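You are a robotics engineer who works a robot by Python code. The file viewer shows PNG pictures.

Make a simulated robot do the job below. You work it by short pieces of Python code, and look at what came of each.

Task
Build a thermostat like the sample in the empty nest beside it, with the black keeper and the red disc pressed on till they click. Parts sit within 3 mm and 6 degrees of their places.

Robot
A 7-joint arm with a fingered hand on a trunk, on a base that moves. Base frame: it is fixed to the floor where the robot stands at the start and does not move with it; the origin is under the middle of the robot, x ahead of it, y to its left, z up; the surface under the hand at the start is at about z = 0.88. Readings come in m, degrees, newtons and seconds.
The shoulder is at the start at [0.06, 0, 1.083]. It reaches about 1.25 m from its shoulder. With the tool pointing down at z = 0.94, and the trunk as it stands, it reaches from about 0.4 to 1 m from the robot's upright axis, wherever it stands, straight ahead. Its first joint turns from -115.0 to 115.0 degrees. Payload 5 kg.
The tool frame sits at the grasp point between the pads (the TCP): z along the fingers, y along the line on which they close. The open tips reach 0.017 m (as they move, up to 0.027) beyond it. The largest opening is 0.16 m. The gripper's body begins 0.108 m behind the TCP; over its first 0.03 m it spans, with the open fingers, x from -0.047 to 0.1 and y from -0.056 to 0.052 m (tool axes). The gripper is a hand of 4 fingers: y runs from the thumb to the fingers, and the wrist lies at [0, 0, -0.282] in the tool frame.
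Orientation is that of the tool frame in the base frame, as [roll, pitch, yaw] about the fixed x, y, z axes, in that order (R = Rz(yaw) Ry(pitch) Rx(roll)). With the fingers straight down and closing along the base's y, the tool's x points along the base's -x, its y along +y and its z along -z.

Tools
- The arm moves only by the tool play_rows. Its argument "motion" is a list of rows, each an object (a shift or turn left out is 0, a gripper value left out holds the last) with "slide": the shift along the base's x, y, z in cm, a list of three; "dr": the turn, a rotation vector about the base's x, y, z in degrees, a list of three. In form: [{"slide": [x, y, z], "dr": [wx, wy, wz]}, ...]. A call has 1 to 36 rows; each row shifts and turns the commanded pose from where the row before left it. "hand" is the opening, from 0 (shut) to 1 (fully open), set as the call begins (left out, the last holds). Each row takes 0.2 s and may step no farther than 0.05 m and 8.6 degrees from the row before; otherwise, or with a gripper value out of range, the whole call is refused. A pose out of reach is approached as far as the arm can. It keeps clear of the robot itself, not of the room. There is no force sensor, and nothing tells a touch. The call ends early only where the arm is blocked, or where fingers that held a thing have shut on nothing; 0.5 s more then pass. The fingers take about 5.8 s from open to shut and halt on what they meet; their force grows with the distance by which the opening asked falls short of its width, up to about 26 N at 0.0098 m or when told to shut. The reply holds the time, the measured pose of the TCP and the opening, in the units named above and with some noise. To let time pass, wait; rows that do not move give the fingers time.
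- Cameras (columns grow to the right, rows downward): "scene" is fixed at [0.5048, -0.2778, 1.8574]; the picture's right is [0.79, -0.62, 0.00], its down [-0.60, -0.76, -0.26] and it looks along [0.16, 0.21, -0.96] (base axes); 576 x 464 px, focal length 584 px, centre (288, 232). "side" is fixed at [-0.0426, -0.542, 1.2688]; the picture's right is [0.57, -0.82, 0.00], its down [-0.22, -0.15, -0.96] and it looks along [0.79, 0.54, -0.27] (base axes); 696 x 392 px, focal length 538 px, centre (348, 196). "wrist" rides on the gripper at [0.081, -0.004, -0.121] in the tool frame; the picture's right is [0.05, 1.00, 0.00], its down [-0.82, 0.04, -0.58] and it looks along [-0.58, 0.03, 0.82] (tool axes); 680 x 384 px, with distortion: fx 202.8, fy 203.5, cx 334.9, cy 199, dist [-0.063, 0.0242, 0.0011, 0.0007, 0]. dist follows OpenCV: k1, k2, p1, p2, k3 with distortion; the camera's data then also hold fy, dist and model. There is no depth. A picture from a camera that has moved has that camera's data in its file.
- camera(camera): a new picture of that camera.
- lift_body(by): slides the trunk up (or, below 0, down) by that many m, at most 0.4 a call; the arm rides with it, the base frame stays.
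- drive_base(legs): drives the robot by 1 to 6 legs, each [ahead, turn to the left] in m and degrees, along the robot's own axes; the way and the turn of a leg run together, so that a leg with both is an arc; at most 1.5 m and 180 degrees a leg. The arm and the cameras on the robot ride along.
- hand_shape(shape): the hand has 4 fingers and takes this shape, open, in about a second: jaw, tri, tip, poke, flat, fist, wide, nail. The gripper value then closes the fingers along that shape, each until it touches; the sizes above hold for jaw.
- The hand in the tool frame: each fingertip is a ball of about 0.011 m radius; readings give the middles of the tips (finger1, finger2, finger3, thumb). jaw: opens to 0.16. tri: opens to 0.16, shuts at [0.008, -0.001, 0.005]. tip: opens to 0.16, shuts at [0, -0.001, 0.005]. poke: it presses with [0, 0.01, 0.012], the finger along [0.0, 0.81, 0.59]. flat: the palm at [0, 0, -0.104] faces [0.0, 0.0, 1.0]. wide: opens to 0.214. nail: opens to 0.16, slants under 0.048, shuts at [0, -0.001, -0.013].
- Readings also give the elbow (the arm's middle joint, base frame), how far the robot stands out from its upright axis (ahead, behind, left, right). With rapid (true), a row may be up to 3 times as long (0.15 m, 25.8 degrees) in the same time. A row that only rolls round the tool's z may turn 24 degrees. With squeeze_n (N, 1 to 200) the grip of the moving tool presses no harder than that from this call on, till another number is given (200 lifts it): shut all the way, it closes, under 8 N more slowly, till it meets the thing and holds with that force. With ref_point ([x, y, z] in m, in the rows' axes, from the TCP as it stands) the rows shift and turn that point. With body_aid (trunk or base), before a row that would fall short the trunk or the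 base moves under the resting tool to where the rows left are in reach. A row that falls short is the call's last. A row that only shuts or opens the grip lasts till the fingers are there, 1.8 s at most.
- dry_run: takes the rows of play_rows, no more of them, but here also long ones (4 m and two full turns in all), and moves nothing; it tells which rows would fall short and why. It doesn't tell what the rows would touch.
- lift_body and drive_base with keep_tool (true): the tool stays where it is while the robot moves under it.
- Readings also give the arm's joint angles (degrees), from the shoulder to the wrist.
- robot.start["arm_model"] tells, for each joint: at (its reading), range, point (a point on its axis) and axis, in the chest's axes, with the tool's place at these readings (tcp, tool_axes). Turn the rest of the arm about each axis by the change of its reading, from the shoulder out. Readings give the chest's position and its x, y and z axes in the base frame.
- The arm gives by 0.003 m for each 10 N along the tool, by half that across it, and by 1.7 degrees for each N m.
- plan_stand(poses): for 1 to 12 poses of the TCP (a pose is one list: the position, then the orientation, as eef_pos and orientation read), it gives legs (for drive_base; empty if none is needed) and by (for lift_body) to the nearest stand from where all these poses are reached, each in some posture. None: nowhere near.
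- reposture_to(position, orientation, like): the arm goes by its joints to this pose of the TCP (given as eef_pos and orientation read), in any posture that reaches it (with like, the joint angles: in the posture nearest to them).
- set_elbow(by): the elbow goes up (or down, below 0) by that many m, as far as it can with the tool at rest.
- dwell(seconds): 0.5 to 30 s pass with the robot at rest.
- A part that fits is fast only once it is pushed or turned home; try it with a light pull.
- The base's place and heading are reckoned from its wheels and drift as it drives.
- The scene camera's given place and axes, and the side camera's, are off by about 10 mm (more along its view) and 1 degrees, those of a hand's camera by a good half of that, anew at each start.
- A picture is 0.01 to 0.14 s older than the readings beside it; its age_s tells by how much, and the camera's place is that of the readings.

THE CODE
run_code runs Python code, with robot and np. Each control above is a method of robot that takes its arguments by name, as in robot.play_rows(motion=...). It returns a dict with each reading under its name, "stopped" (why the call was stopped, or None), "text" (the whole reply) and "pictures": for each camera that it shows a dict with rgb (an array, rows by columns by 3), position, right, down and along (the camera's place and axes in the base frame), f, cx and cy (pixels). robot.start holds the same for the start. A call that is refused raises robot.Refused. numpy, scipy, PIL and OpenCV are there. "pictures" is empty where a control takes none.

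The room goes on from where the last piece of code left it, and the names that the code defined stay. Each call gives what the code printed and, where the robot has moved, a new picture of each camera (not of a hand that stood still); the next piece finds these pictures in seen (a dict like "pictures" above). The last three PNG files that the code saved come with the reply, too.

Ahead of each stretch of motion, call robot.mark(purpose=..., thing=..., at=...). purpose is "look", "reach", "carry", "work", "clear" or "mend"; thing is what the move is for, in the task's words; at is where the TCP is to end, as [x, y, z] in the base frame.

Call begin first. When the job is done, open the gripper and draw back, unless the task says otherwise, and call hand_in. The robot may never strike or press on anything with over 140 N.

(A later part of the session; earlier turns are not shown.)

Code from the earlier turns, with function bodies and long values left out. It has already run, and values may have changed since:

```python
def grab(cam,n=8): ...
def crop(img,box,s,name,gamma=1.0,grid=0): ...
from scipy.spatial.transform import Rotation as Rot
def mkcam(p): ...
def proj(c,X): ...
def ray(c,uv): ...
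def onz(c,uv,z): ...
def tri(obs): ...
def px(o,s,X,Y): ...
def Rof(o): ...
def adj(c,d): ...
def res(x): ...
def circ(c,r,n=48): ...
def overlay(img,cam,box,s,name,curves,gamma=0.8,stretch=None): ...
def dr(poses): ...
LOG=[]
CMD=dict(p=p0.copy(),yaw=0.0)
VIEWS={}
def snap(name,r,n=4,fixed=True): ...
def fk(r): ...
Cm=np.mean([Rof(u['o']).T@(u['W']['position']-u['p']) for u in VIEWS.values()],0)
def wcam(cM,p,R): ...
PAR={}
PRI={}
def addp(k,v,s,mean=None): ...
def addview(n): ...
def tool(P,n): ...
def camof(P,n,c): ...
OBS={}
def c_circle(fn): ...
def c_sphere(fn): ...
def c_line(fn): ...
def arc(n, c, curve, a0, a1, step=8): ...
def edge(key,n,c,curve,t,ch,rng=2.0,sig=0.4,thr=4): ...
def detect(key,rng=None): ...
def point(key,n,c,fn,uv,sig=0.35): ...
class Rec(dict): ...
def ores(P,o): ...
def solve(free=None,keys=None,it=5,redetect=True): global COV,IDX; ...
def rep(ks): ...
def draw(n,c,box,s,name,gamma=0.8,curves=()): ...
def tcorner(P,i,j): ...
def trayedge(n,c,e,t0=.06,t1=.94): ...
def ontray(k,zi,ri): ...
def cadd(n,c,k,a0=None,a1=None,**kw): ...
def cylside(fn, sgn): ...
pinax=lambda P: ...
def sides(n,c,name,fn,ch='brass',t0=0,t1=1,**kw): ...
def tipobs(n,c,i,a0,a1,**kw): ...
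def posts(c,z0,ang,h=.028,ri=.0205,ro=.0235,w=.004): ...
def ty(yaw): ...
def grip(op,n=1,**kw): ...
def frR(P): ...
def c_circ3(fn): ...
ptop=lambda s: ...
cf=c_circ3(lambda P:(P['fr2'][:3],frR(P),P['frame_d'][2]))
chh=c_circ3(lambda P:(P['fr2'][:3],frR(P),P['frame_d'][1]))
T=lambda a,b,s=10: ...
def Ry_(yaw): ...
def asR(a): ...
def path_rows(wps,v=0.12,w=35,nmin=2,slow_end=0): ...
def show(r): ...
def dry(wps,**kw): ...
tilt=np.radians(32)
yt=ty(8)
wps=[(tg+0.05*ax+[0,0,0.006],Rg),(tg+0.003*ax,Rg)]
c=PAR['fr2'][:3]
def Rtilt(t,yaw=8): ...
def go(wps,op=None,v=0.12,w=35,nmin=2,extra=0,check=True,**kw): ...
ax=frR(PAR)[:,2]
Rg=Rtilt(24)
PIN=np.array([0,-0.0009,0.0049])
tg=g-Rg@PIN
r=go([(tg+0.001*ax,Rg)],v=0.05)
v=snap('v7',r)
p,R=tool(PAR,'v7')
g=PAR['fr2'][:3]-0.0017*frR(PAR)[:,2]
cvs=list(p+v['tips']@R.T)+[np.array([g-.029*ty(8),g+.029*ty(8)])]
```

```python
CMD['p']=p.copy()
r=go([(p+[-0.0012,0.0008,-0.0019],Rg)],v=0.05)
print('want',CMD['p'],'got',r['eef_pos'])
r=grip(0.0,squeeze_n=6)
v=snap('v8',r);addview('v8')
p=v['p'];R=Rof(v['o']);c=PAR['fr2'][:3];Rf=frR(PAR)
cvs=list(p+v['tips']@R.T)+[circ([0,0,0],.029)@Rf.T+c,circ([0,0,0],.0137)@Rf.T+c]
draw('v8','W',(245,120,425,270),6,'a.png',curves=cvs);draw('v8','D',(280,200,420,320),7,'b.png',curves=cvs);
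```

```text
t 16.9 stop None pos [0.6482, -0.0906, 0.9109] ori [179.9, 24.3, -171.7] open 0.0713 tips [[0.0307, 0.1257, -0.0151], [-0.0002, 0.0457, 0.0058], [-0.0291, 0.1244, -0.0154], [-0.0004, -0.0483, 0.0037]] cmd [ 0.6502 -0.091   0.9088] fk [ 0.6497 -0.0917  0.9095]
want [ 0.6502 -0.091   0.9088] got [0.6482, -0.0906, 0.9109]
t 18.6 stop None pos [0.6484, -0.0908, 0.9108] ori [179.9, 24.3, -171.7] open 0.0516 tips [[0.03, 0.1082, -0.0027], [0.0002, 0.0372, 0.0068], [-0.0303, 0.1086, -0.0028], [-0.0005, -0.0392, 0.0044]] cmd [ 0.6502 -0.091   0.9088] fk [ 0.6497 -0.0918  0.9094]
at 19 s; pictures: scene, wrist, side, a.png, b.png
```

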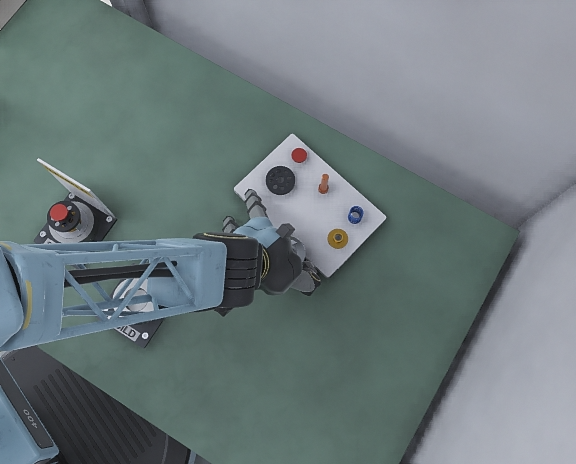

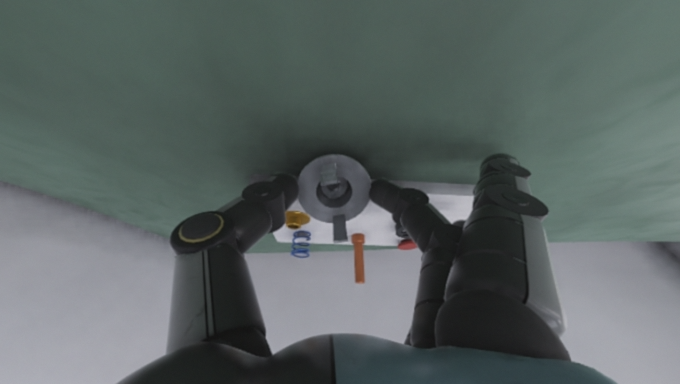

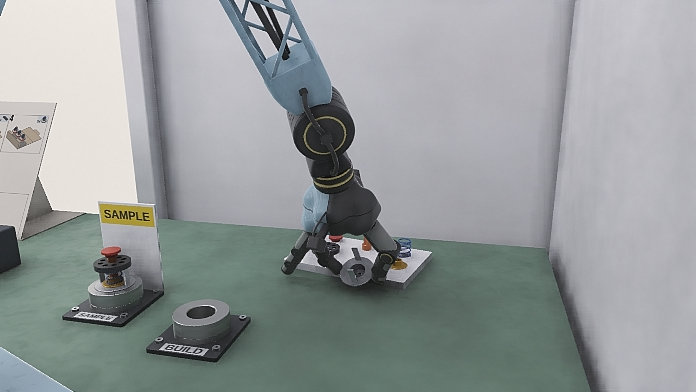

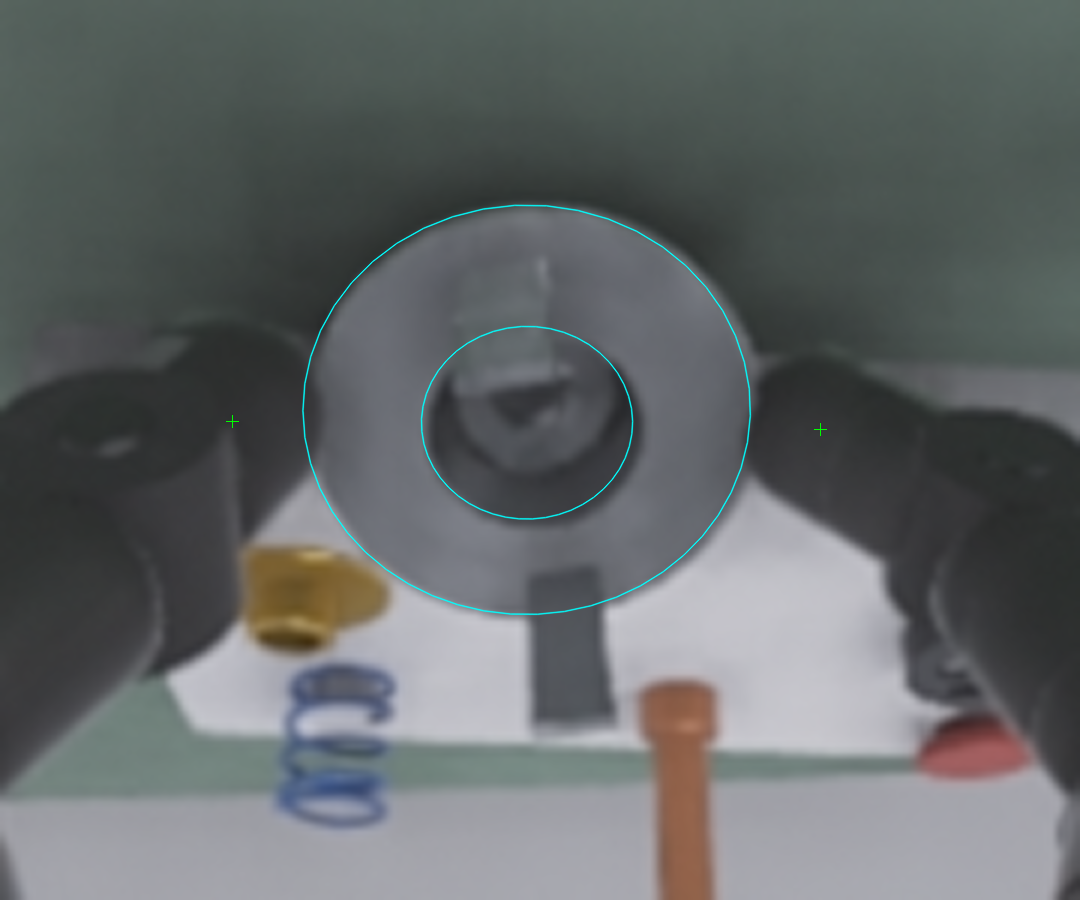

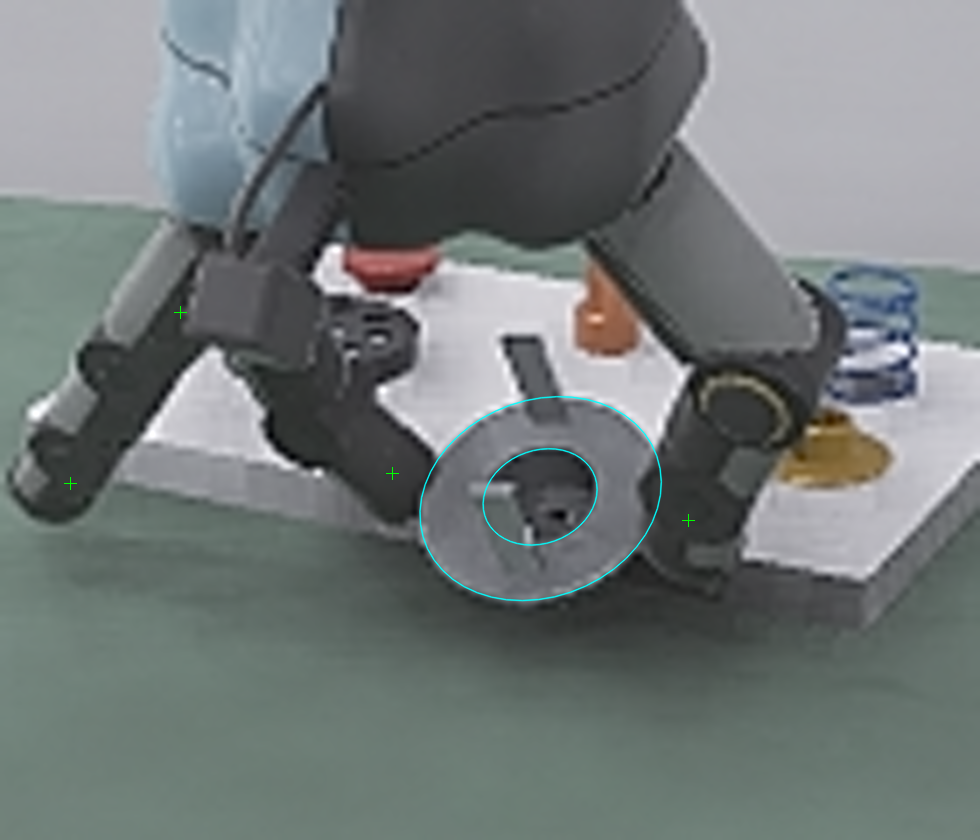

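```python
def addview(n):
    v=VIEWS[n];v['R']=Rof(v['o']);pf=fk(v['r'])[0];pc=v['W']['position']-v['R']@Cm
    m=np.r_[((pf-v['p'])+(pc-v['p']))/3,0,0,0]
    addp('pose_'+n,m,np.array([.0006]*3+[.0015]*3))
addview('v8')
Rh0=tool(PAR,'v8')[1].T@frR(PAR); ch0=tool(PAR,'v8')[1].T@(PAR['fr2'][:3]-tool(PAR,'v8')[0])
def heldframe(n,init=None):
    k='hf_'+n; addp(k,np.r_[ch0,0,0,0] if init is None else init,[.01,.01,.01,.2,.2,.2])
    def pose(P):
        p,R=tool(P,n); return p+R@P[k][:3],R@Rot.from_rotvec(P[k][3:]).as_matrix()@Rh0
    return k,pose,c_circ3(lambda P:(*pose(P),P['frame_d'][2])),c_circ3(lambda P:(*pose(P),P['frame_d'][1]))
k,pose,c1,c2=heldframe('v8');n='v8'
cadd(n,'W','pinT',rng=3);sides(n,'W','pinS',pinax,t0=.3)
edge(n+'a',n,'W',c1,T(110,230),'light',rng=3);edge(n+'b',n,'W',c1,T(-70,50),'dark',rng=3);edge(n+'c',n,'W',c2,T(-110,100),'dark',rng=3)
edge(n+'d',n,'D',c1,T(110,230),'light');edge(n+'e',n,'D',c1,T(-70,50),'dark');edge(n+'f',n,'D',c2,T(-150,70),'dark')
solve([k,'pose_v8'],it=7);rep([k,'pose_v8'])
g0=CMD['p']+Rg@PIN
R1=Rtilt(17,8);R2=Rtilt(-8.5,0)
r=go([(g0+[-0.02,0,0.004]-R1@PIN,R1),(np.array([0.585,-0.085,0.907])-R2@PIN,R2)],v=0.05,w=25)
v=snap('v9',r);addview('v9');n='v9'
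k,pose,c1,c2=heldframe(n,PAR['hf_v8'])
c,Rf=pose(PAR);p,R=tool(PAR,n)
cvs=list(p+v['tips']@R.T)+[circ([0,0,0],.029)@Rf.T+c,circ([0,0,0],.0137)@Rf.T+c]
draw(n,'W',(245,120,425,270),6,'a.png',curves=cvs);draw(n,'D',(260,210,400,330),7,'b.png',curves=cvs);print(r['joint angles'])
```

```text
hf_v8 [ 0.15 -0.41  3.94  1.45  1.21 -2.37] +- [  0.23   0.09   0.4   30.42   9.57 197.8 ]
pose_v8 [ 0.79 -0.87 -1.32 -0.29  0.71 -0.15] +- [0.41 0.25 0.21 1.44 1.3  1.26]
t 21.2 stop None pos [0.5847, -0.0837, 0.9113] ori [179.7, -8.2, -179.9] open 0.0517 tips [[0.0291, 0.0987, 0.0028], [0.0002, 0.0372, 0.0068], [-0.03, 0.0994, 0.0021], [-0.0005, -0.0392, 0.0044]] cmd [ 0.5857 -0.0841  0.9118] fk [ 0.5869 -0.0832  0.9113]
[-7.9, 24.8, -19.8, 115.8, 9.1, 49.2, -107.3]
at 21 s; pictures: scene, wrist, side, a.png, b.png
```

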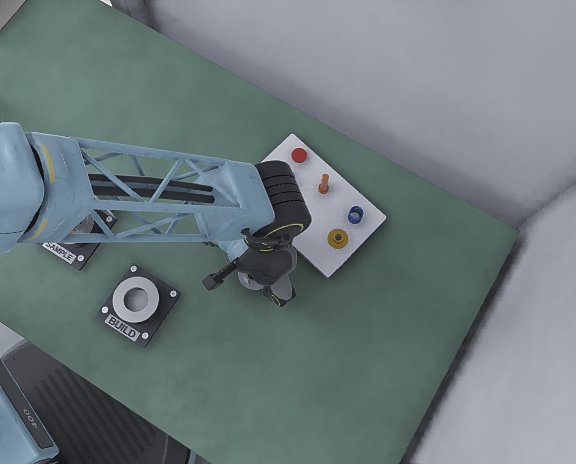

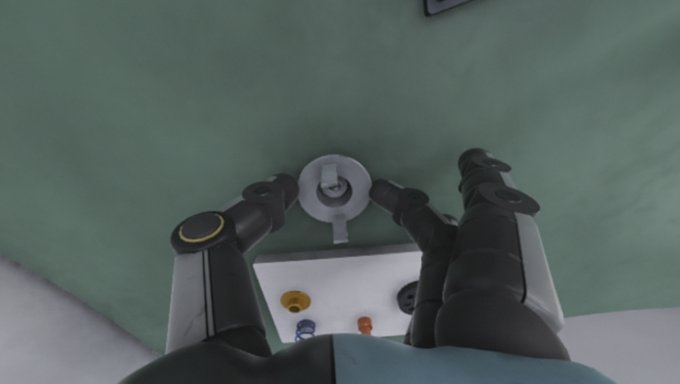

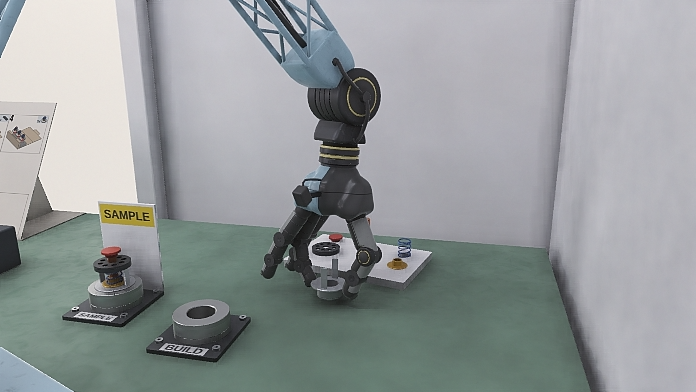

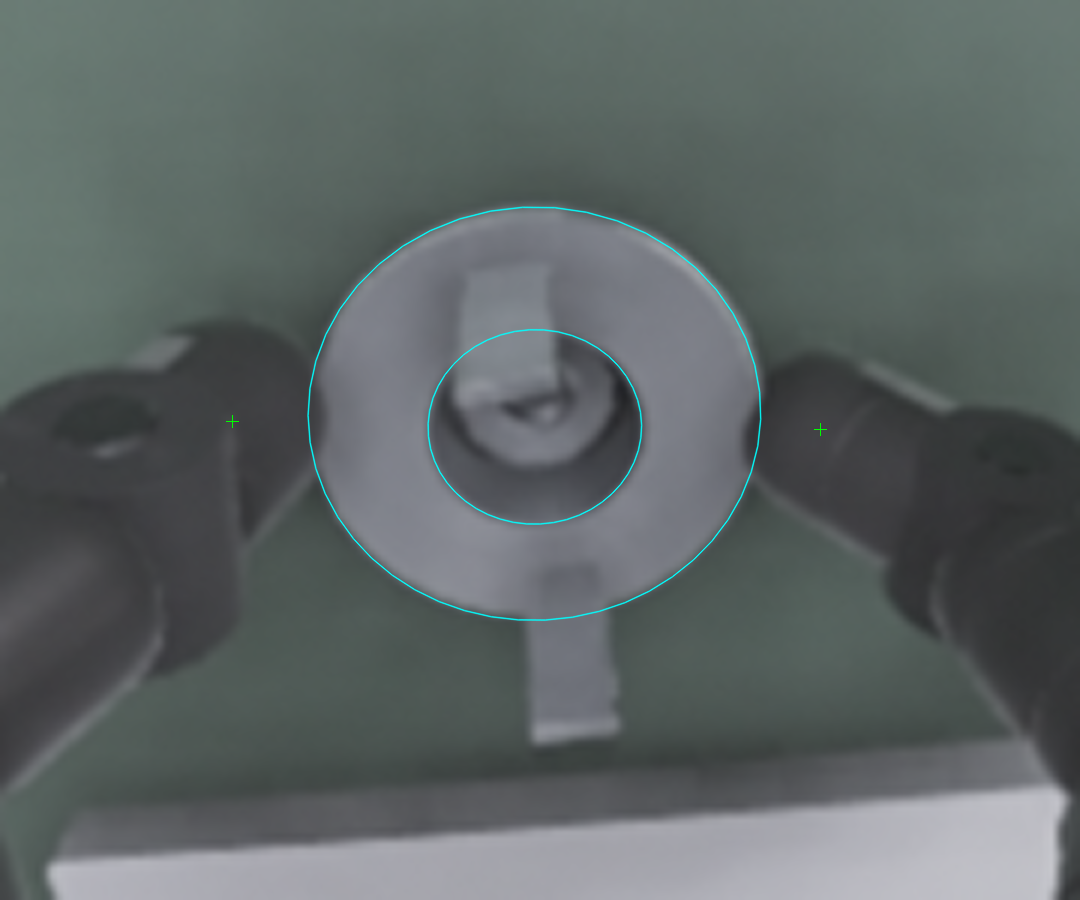

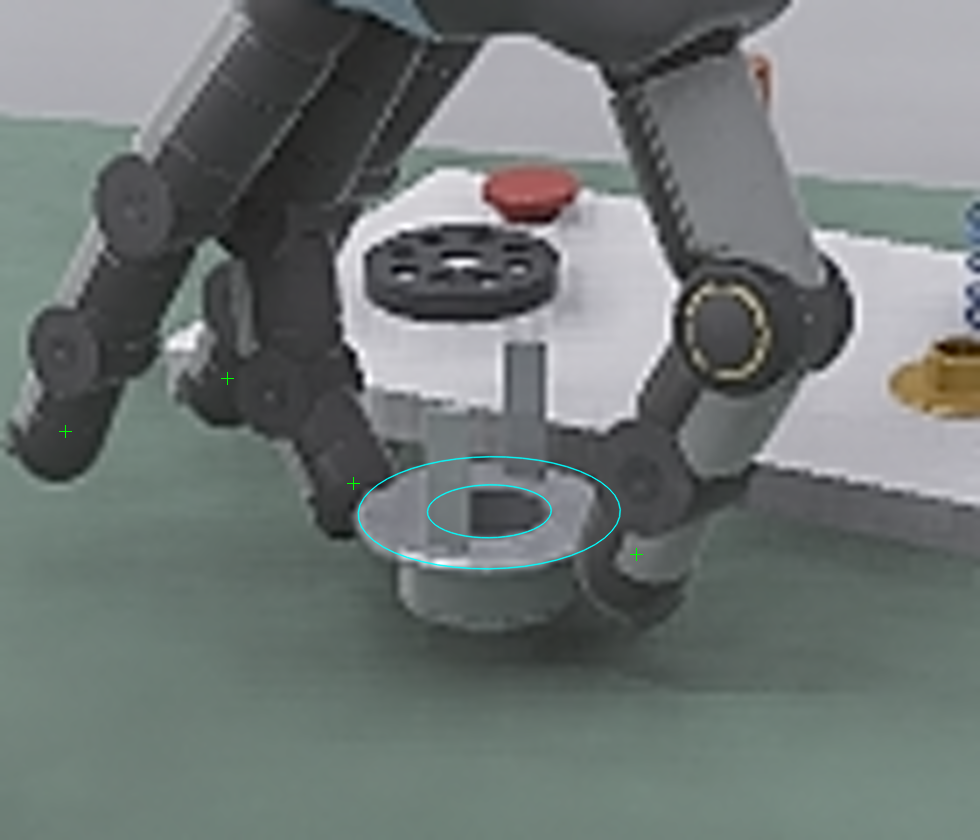

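```python
n='v9'
edge(n+'a',n,'W',c1,T(-65,45),'light');edge(n+'c',n,'W',c2,T(-130,110),'dark')
c1b=c_circ3(lambda P,pose=pose:(pose(P)[0]-0.0015*pose(P)[1][:,2],pose(P)[1],P['frame_d'][2]))
edge(n+'b',n,'W',c1b,T(110,230),'light')
for s,uv in((-1,(508,393)),(1,(576,731))): point(n+f'p{s}',n,'W',lambda P,s=s,pose=pose:pose(P)[0]+pose(P)[1]@[s*P['post'][0],0,P['post'][1]],px((245,120),6,*uv),.5)
point(n+'pd',n,'D',lambda P,pose=pose:pose(P)[0]+pose(P)[1]@[P['post'][0],0,P['post'][1]],px((260,210),7,525,340),.6)
trayedge(n,'W','N',.06,.6);trayedge(n,'W','R',.06,.4);cadd(n,'W','valveF',-130,130);cadd(n,'W','pinB')
solve([k,'pose_v9'],it=7);rep([k,'pose_v9'])
c,Rf=pose(PAR);print(c,Rf,np.degrees(np.arctan2(Rf[1,0],Rf[0,0])))
Rh=Rot.from_rotvec(PAR[k][3:]).as_matrix()@Rh0;chh_=PAR[k][:3].copy()
def toolfor(c,az):
    Rt=Rot.from_euler('z',az,degrees=True).as_matrix()@Rh.T; return np.array(c)-Rt@chh_,Rt
N=PAR['nest']
wps=[toolfor((0.53,-0.065,0.93),-15),toolfor((0.47,-0.035,0.945),-45),toolfor((N[0],N[1],0.943),-69.7)]
dry(wps+[toolfor((N[0],N[1],0.92),-69.7)],v=0.09,w=30)
robot.mark(purpose='carry',thing='grey frame of the thermostat',at=[float(N[0]),float(N[1]),0.931])
r=go(wps,v=0.09,w=30)
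v=snap('v10',r);addview('v10');n='v10';print(r['joint angles'],r['chest position'])
k,pose,c1,c2=heldframe(n,PAR['hf_v9'])
c,Rf=pose(PAR);p,R=tool(PAR,n)
NC=lambda:[circ(PAR['nest'][:3],PAR['nest'][3]),circ(PAR['nest'][:3],PAR['nest'][4])]+[np.r_[PAR[k],PAR['zs']] for k in ['bFR','bNL','bNR','bFL']]
cvs=[circ([0,0,0],.029)@Rf.T+c,circ([0,0,0],.0137)@Rf.T+c]+NC()
draw(n,'W',(235,90,435,270),6,'a.png',curves=cvs);draw(n,'D',(130,235,270,365),8,'b.png',curves=cvs);
```

```text
hf_v9 [ 0.28 -0.2   3.28 16.11 57.02 12.23] +- [0.22 0.08 0.35 6.08 6.1  9.77]
pose_v9 [ 1.22  0.32 -0.33 -0.73  1.22  0.67] +- [0.3  0.22 0.3  1.29 1.26 1.25]
[ 0.5852 -0.0836  0.9078] [[ 0.9746 -0.2163  0.0577]
 [ 0.216   0.9763  0.0106]
 [-0.0586  0.0022  0.9983]] 12.498491161508253
every row is in reach
fingertips at the last pose, as now bent (base frame): [[0.497, 0.044, 0.925], [0.44, 0.006, 0.918], [0.505, -0.015, 0.92], [0.364, -0.005, 0.919]]
t 24.9 stop None pos [0.4032, 0.0023, 0.9472] ori [179.0, -5.0, 98.3] open 0.0517 tips [[0.0291, 0.0987, 0.0028], [0.0002, 0.0372, 0.0068], [-0.03, 0.0994, 0.0021], [-0.0005, -0.0392, 0.0044]] cmd [0.404  0.0001 0.9462] fk [0.4041 0.0026 0.9465]
[-23.9, -1.2, -27.4, 144.6, 7.5, 36.7, -17.8] [0.0009, 0.0004, 1.0721]
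at 25 s; pictures: scene, wrist, side, a.png, b.png
```

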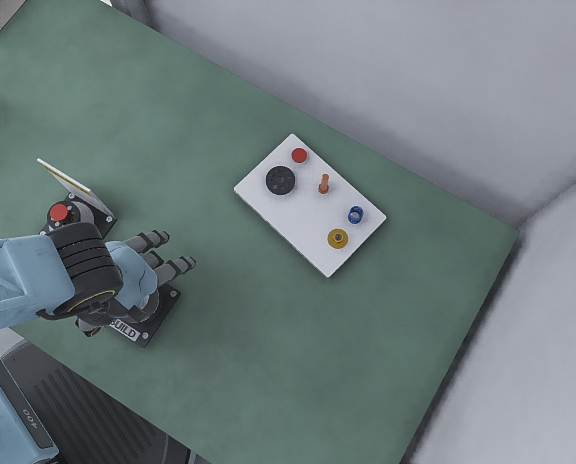

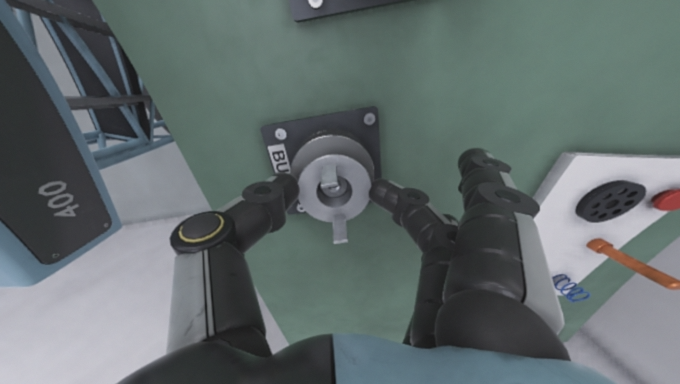

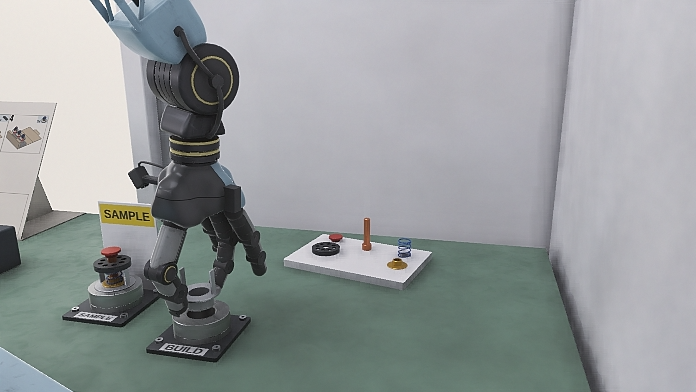

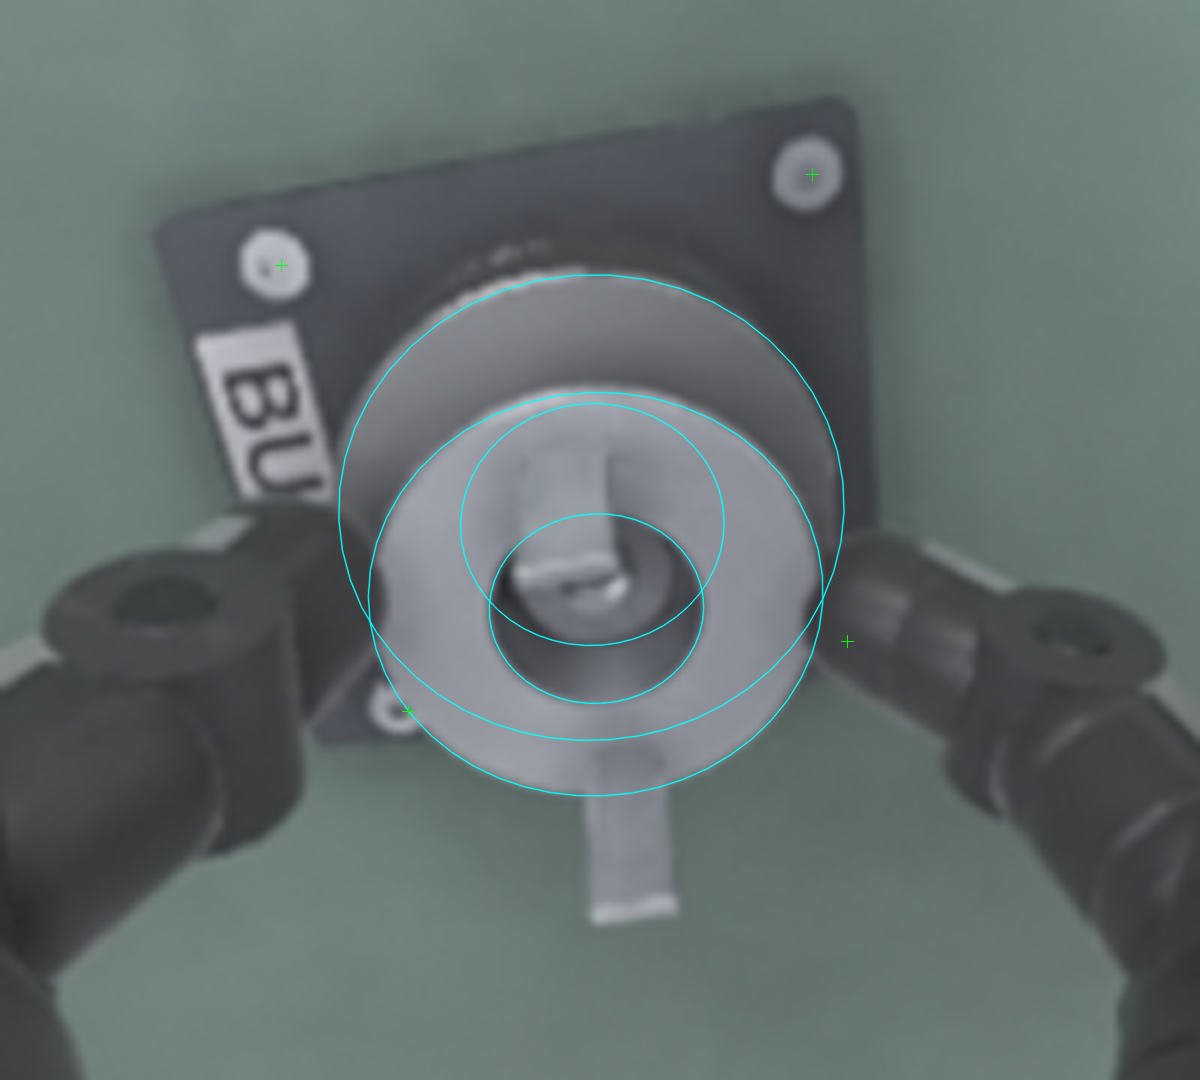

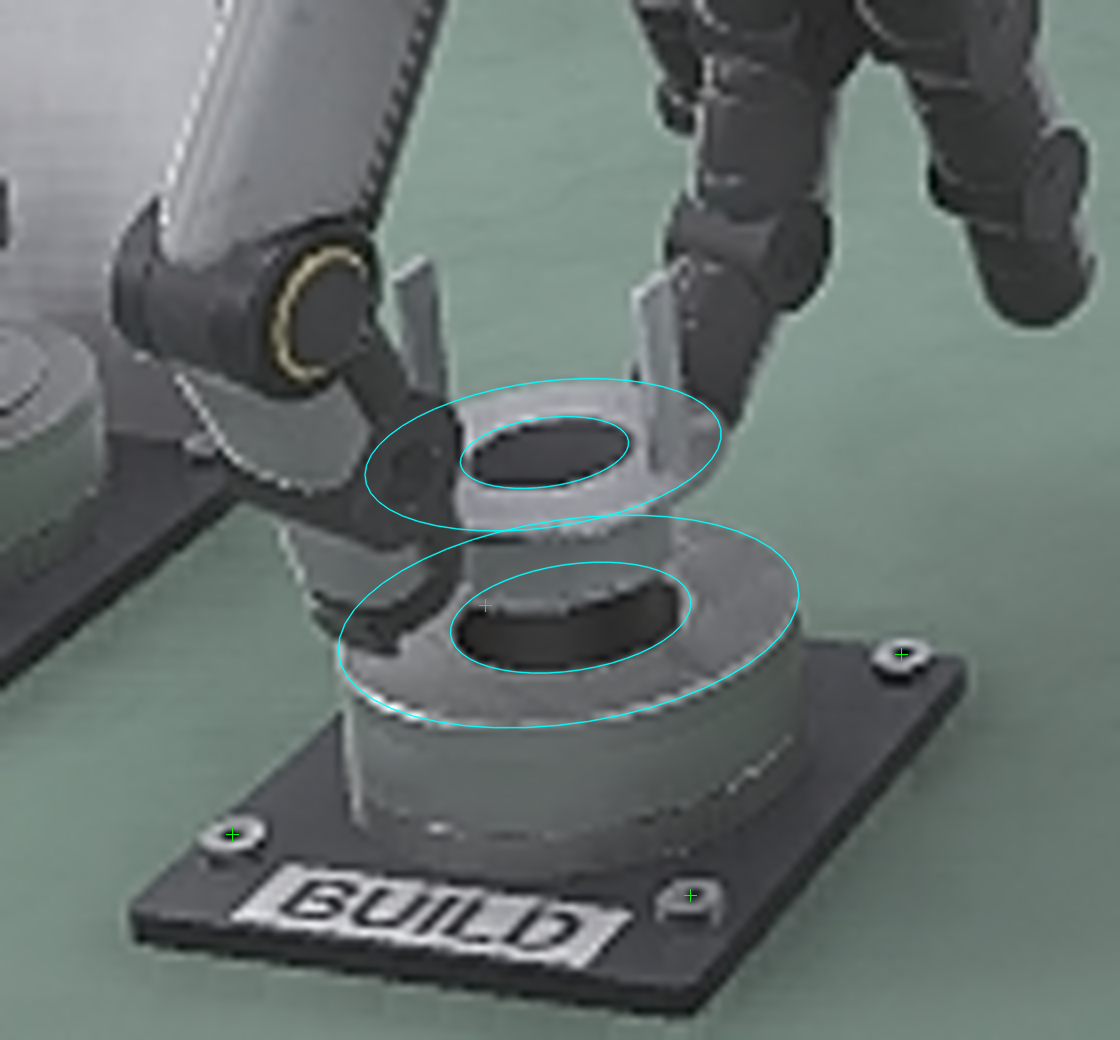

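```python
addp('scr',[.005],.001)
def screw(n,k,c='W',a0=-180,a1=179,**kw):
    cu=c_circle(lambda P:(*P[k],P['zs'][0]-0.0003,P['scr'][0])); edge(f'{n}{c}scr{k}',n,c,cu,arc(n,c,cu,a0,a1,24),'light',**kw)
def sq(P):
    c=P['nest'][:2];a=P['bFR']-c;rot=lambda u:np.array([-u[1],u[0]])
    return np.r_[P['bFL']-c-rot(a),P['bNL']-c+a,P['bNR']-c+rot(a)]/0.0001
OBS['sq']=dict(kind='f',fn=sq)
n='v10'
for s in['bNL','bFL']: screw(n,s,rng=3)
cadd(n,'W','nestO',-70,70,sig=.7)
point(n+'bNR',n,'W',lambda P:np.r_[P['bNR'],P['zs']],px((235,90),6,401,708),.6)
def frameobs(n,pose,c1,c2,pp):
    edge(n+'a',n,'W',c1,T(-65,45),'light');edge(n+'c',n,'W',c2,T(-130,110),'dark')
    c1b=c_circ3(lambda P:(pose(P)[0]-0.0015*pose(P)[1][:,2],pose(P)[1],P['frame_d'][2]))
    edge(n+'b',n,'W',c1b,T(110,230),'light')
    for c,s,uv in pp: point(n+f'p{s}{c}',n,c,lambda P,s=s:pose(P)[0]+pose(P)[1]@[s*P['post'][0],0,P['post'][1]],uv,.4)
frameobs(n,pose,c1,c2,[('W',-1,px((235,90),6,567,570)),('W',1,px((235,90),6,634,910)),('D',-1,px((130,235),8,413,270)),('D',1,px((130,235),8,661,275))])
edge(n+'f',n,'D',c2,T(-180,170),'dark')
sides(n,'W','pinS',pinax,t1=.9,rng=4,sig=.8);cadd(n,'W','keepT',rng=4,sig=.8);cadd(n,'W','keepB',rng=4,sig=.8)
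def vfix(n):
    v=VIEWS[n];pf=fk(v['r'])[0];pc=v['W']['position']-v['R']@Cm
    PRI['pose_'+n]=(np.r_[((pf-v['p'])+(pc-v['p']))/3,0,0,0],np.array([.0006]*3+[.0018]*3))
for u in VIEWS: vfix(u)
solve(it=7);rep([k,'pose_v10','nest','W','zs','scr','post','frame_d','pin','keep','valve','red','tray'])
c,Rf=pose(PAR);print(c,Rf,np.degrees(np.arctan2(Rf[1,0],Rf[0,0])));print('bottom',c-Rf[:,2]*.0205-PAR['nest'][:3], 'tool',tool(PAR,n)[0],CMD['p'])
print(np.degrees(np.arctan2(*(PAR['bFR']+PAR['bFL']-PAR['bNR']-PAR['bNL'])[::-1])))
draw(n,'W',(235,90,680,300),3,'a.png');draw(n,'D',(160,260,240,340),13,'b.png',curves=[circ([0,0,-.0205],.017)@Rf.T+c,circ(PAR['nest'][:3],.0185)]);
```

```text
hf_v10 [-0.09 -0.09  3.9  13.25 42.8   5.04] +- [0.33 0.27 0.49 5.29 6.34 8.24]
pose_v10 [ 1.05  0.31 -0.2  -0.44 -0.46  3.54] +- [0.42 0.46 0.39 1.69 1.29 1.09]
nest [403.71   1.01 913.24  38.08  19.71] +- [0.42 0.49 0.55 0.13 0.17]
W [-1.26  2.15 -7.91 -0.46 -8.68 -2.83] +- [0.33 0.28 0.41 1.29 1.23 1.37]
zs [889.87] +- [0.57]
scr [5.12] +- [0.07]
post [21.81 32.37] +- [0.18 0.32]
frame_d [20.42 13.81 28.98] +- [0.25 0.05 0.08]
pin [771.16 -35.09] +- [0.44 0.36]
keep [721.15  23.45] +- [0.38 0.34]
valve [ 734.12 -120.69] +- [0.49 0.39]
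red [775.77  39.48] +- [0.45 0.39]
tray [736.68 -39.63 892.97 132.98  75.2  115.34] +- [0.42 0.37 0.44 2.21 0.18 0.19]
[0.4042 0.0028 0.9431] [[ 0.361   0.9325 -0.0085]
 [-0.9324  0.3611  0.013 ]
 [ 0.0152  0.0032  0.9999]] -68.83330970073116
bottom [0.0006 0.0016 0.0094] tool [0.4042 0.0026 0.947 ] [0.404  0.0001 0.9462]
20.38823071320122
at 25 s; pictures: a.png, b.png
```

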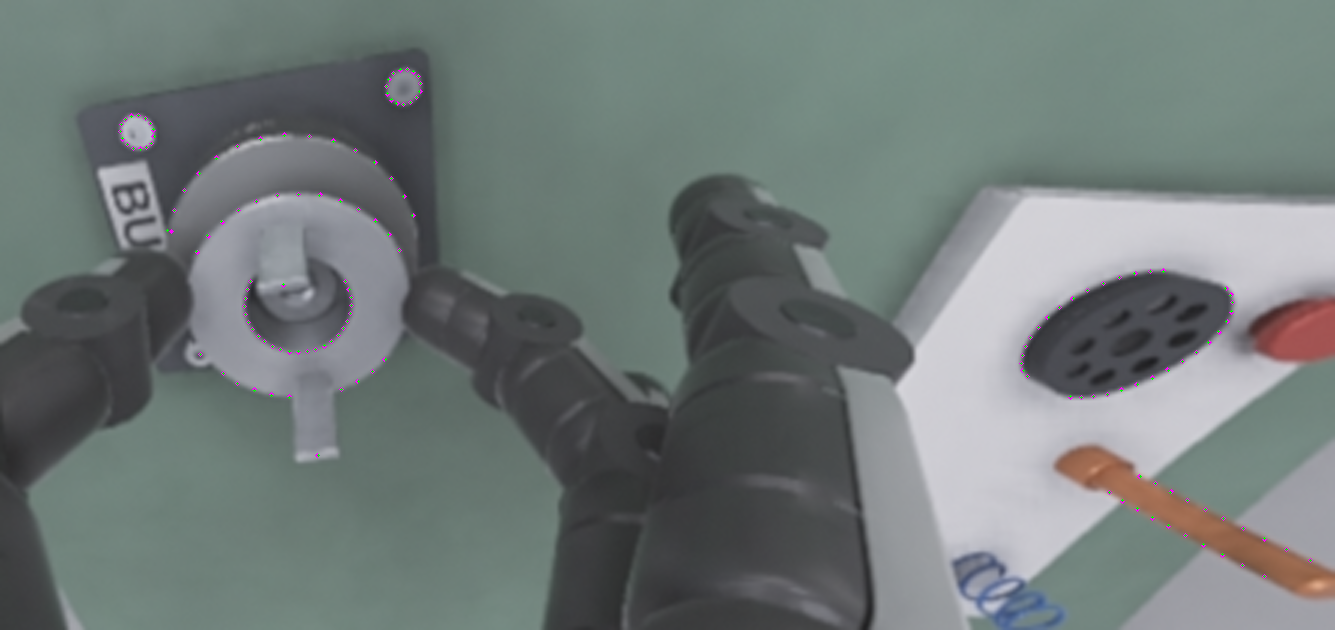

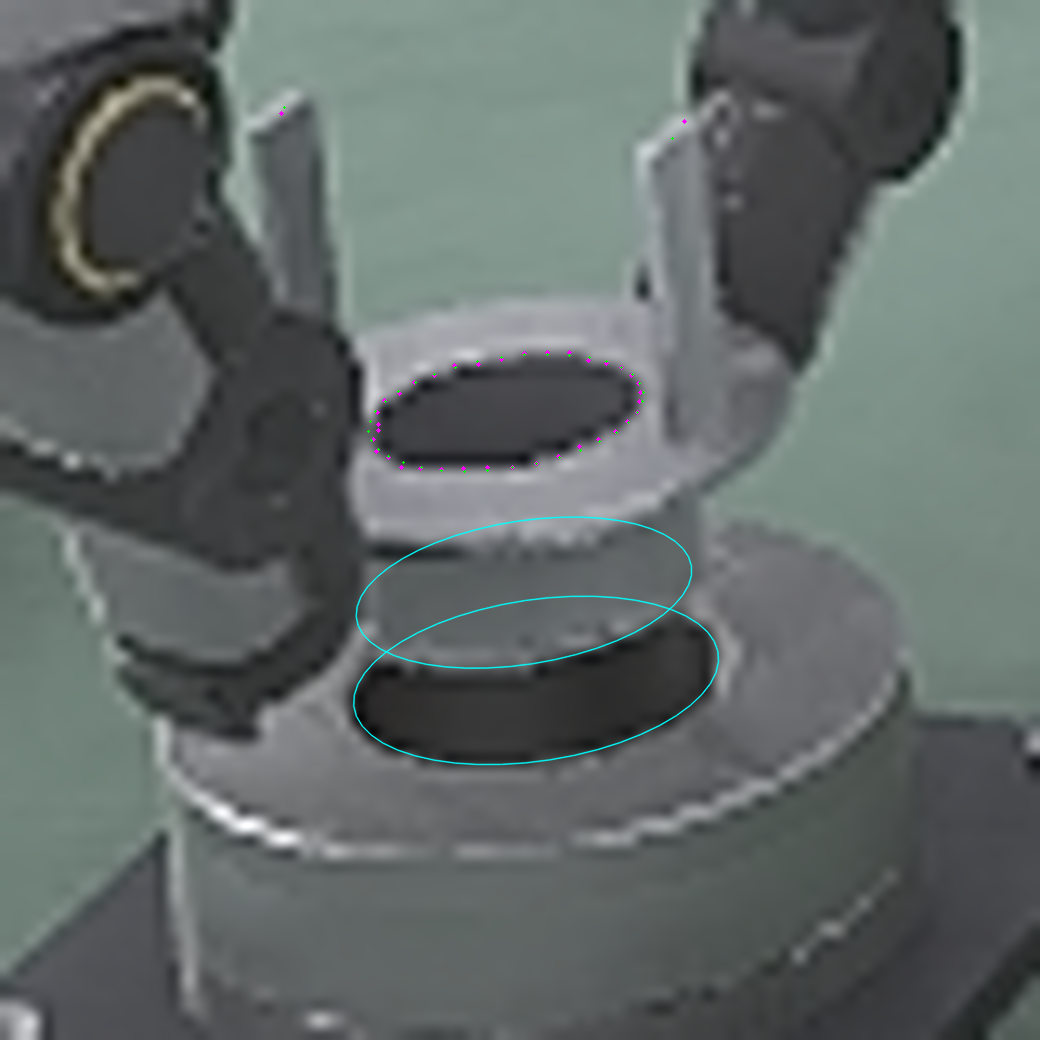

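```python
def rel(d,op=None,v=0.03,dyaw=0,**kw): return go([(CMD['p']+np.array(d)/1000,Rot.from_euler('z',dyaw,degrees=True).as_matrix()@CMD['R'])],op=op,v=v,**kw)
r=rel([-0.6,-1.1,-8],dyaw=-0.7)
n='v11';v=snap(n,r);addview(n);vfix(n)
k,pose,c1,c2=heldframe(n,PAR['hf_v10'])
for s in['bNL','bFL']: screw(n,s,rng=3)
cadd(n,'W','nestO',-70,70,sig=.7)
frameobs(n,pose,c1,c2,[('W',-1,px((235,90),6,567,570)),('W',1,px((235,90),6,634,910))]);edge(n+'f',n,'D',c2,T(-180,170),'dark')
solve([k,'pose_'+n],it=7);rep([k,'pose_'+n])
c,Rf=pose(PAR);print(Rf[:,2],np.degrees(np.arctan2(Rf[1,0],Rf[0,0])));print('bottom',c-Rf[:,2]*.0205-PAR['nest'][:3], 'tool',tool(PAR,n)[0],CMD['p'])
draw(n,'W',(235,90,435,270),4,'a.png');draw(n,'D',(160,260,240,340),10,'b.png');
```

```text
t 26.0 stop None pos [0.4032, -0.0008, 0.9379] ori [179.0, -4.9, 97.3] open 0.0517 tips [[0.0291, 0.0987, 0.0028], [0.0002, 0.0372, 0.0068], [-0.03, 0.0994, 0.0021], [-0.0005, -0.0392, 0.0044]] cmd [ 0.4034 -0.001   0.9382] fk [0.4035 0.     0.9385]
hf_v11 [-0.07 -0.1   3.8  11.38 41.11 10.65] +- [0.16 0.08 0.23 5.16 4.8  8.15]
pose_v11 [-0.27  0.61  0.66  0.67  0.07 -0.74] +- [0.12 0.11 0.26 1.72 1.7  1.38]
[-0.0093  0.0153  0.9998] -70.41126985608265
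bottom [-0.0007 -0.0013  0.001 ] tool [ 0.4029 -0.0002  0.9386] [ 0.4034 -0.001   0.9382]
at 26 s; pictures: scene, wrist, side, a.png, b.png
```

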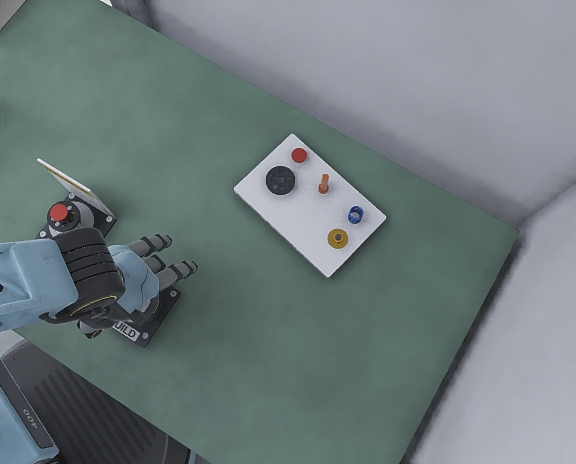

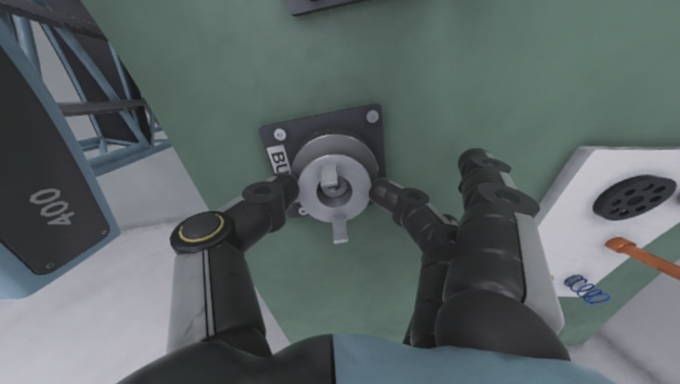

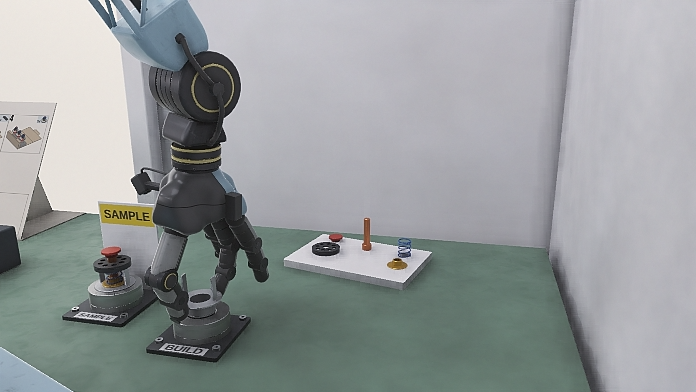

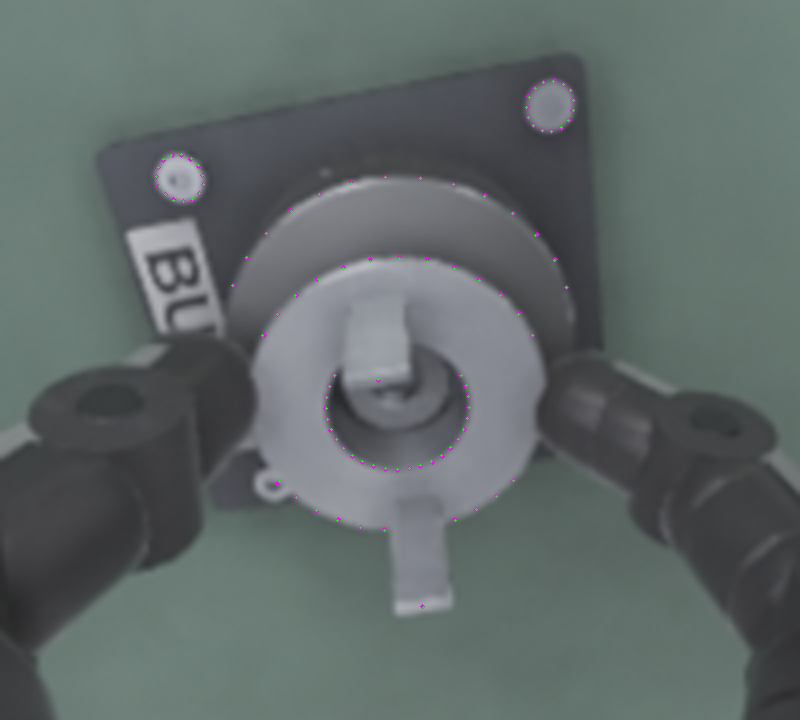

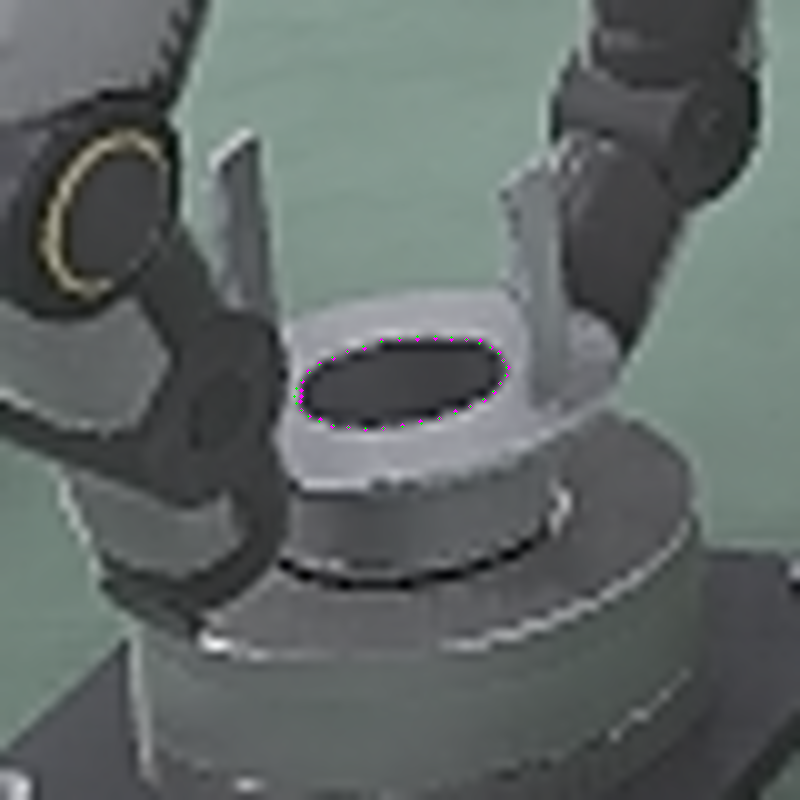

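```python
c0=CMD['p'].copy();Rn=Rot.from_euler('z',0.6,degrees=True).as_matrix()@CMD['R']
r=go([(c0+[0.0007,0.0012,-0.0005],Rn),(c0+[0.0007,0.0012,-0.0073],Rn)],v=0.015)
n='v12';v=snap(n,r);addview(n);vfix(n)
k,pose,c1,c2=heldframe(n,PAR['hf_v11'])
for s in['bNL','bFL']: screw(n,s,rng=3)
cadd(n,'W','nestO',-70,70,sig=.7)
frameobs(n,pose,c1,c2,[]);edge(n+'f',n,'D',c2,T(-180,170),'dark')
solve([k,'pose_'+n],it=7);rep([k,'pose_'+n])
c,Rf=pose(PAR);b=c-Rf[:,2]*.0205-PAR['nest'][:3];print(Rf[:,2],'bottom',b, 'tool',tool(PAR,n)[0],CMD['p'])
if b[2]<-0.004 and Rf[2,2]>0.995:
    robot.mark(purpose='clear',thing='grey frame of the thermostat',at=[0.404,0.001,0.99])
    r=grip(0.066)
    v=snap('v13',r);addview('v13');vfix('v13');n='v13'
draw(n,'W',(235,90,435,270),4,'a.png');draw(n,'D',(160,260,240,340),10,'b.png');
```

```text
t 27.4 stop None pos [0.4032, 0.0009, 0.9322] ori [179.0, -5.0, 97.8] open 0.0517 tips [[0.0291, 0.0987, 0.0028], [0.0002, 0.0372, 0.0068], [-0.03, 0.0994, 0.0021], [-0.0005, -0.0392, 0.0044]] cmd [0.4041 0.0002 0.9309] fk [0.4035 0.001  0.9322]
hf_v12 [-0.15 -0.11  3.98 13.84 36.87 11.87] +- [  0.16   0.09   0.28  27.14   9.37 198.25]
pose_v12 [ 0.2  -0.07  0.21  0.37 -0.33 -0.98] +- [0.12 0.11 0.28 1.72 1.71 1.37]
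[-0.0075  0.0183  0.9998] bottom [-0.0002 -0.0004 -0.0053] tool [0.4034 0.0008 0.9324] [0.4041 0.0002 0.9309]
t 29.1 stop None pos [0.4025, 0.0004, 0.9314] ori [179.0, -5.0, 97.8] open 0.065 tips [[0.0301, 0.1241, -0.0134], [-0.0003, 0.0443, 0.0063], [-0.0308, 0.1239, -0.0139], [-0.0003, -0.0452, 0.0046]] cmd [0.4041 0.0002 0.9309] fk [0.4038 0.001  0.9317]
at 29 s; pictures: scene, wrist, side, a.png, b.png
```

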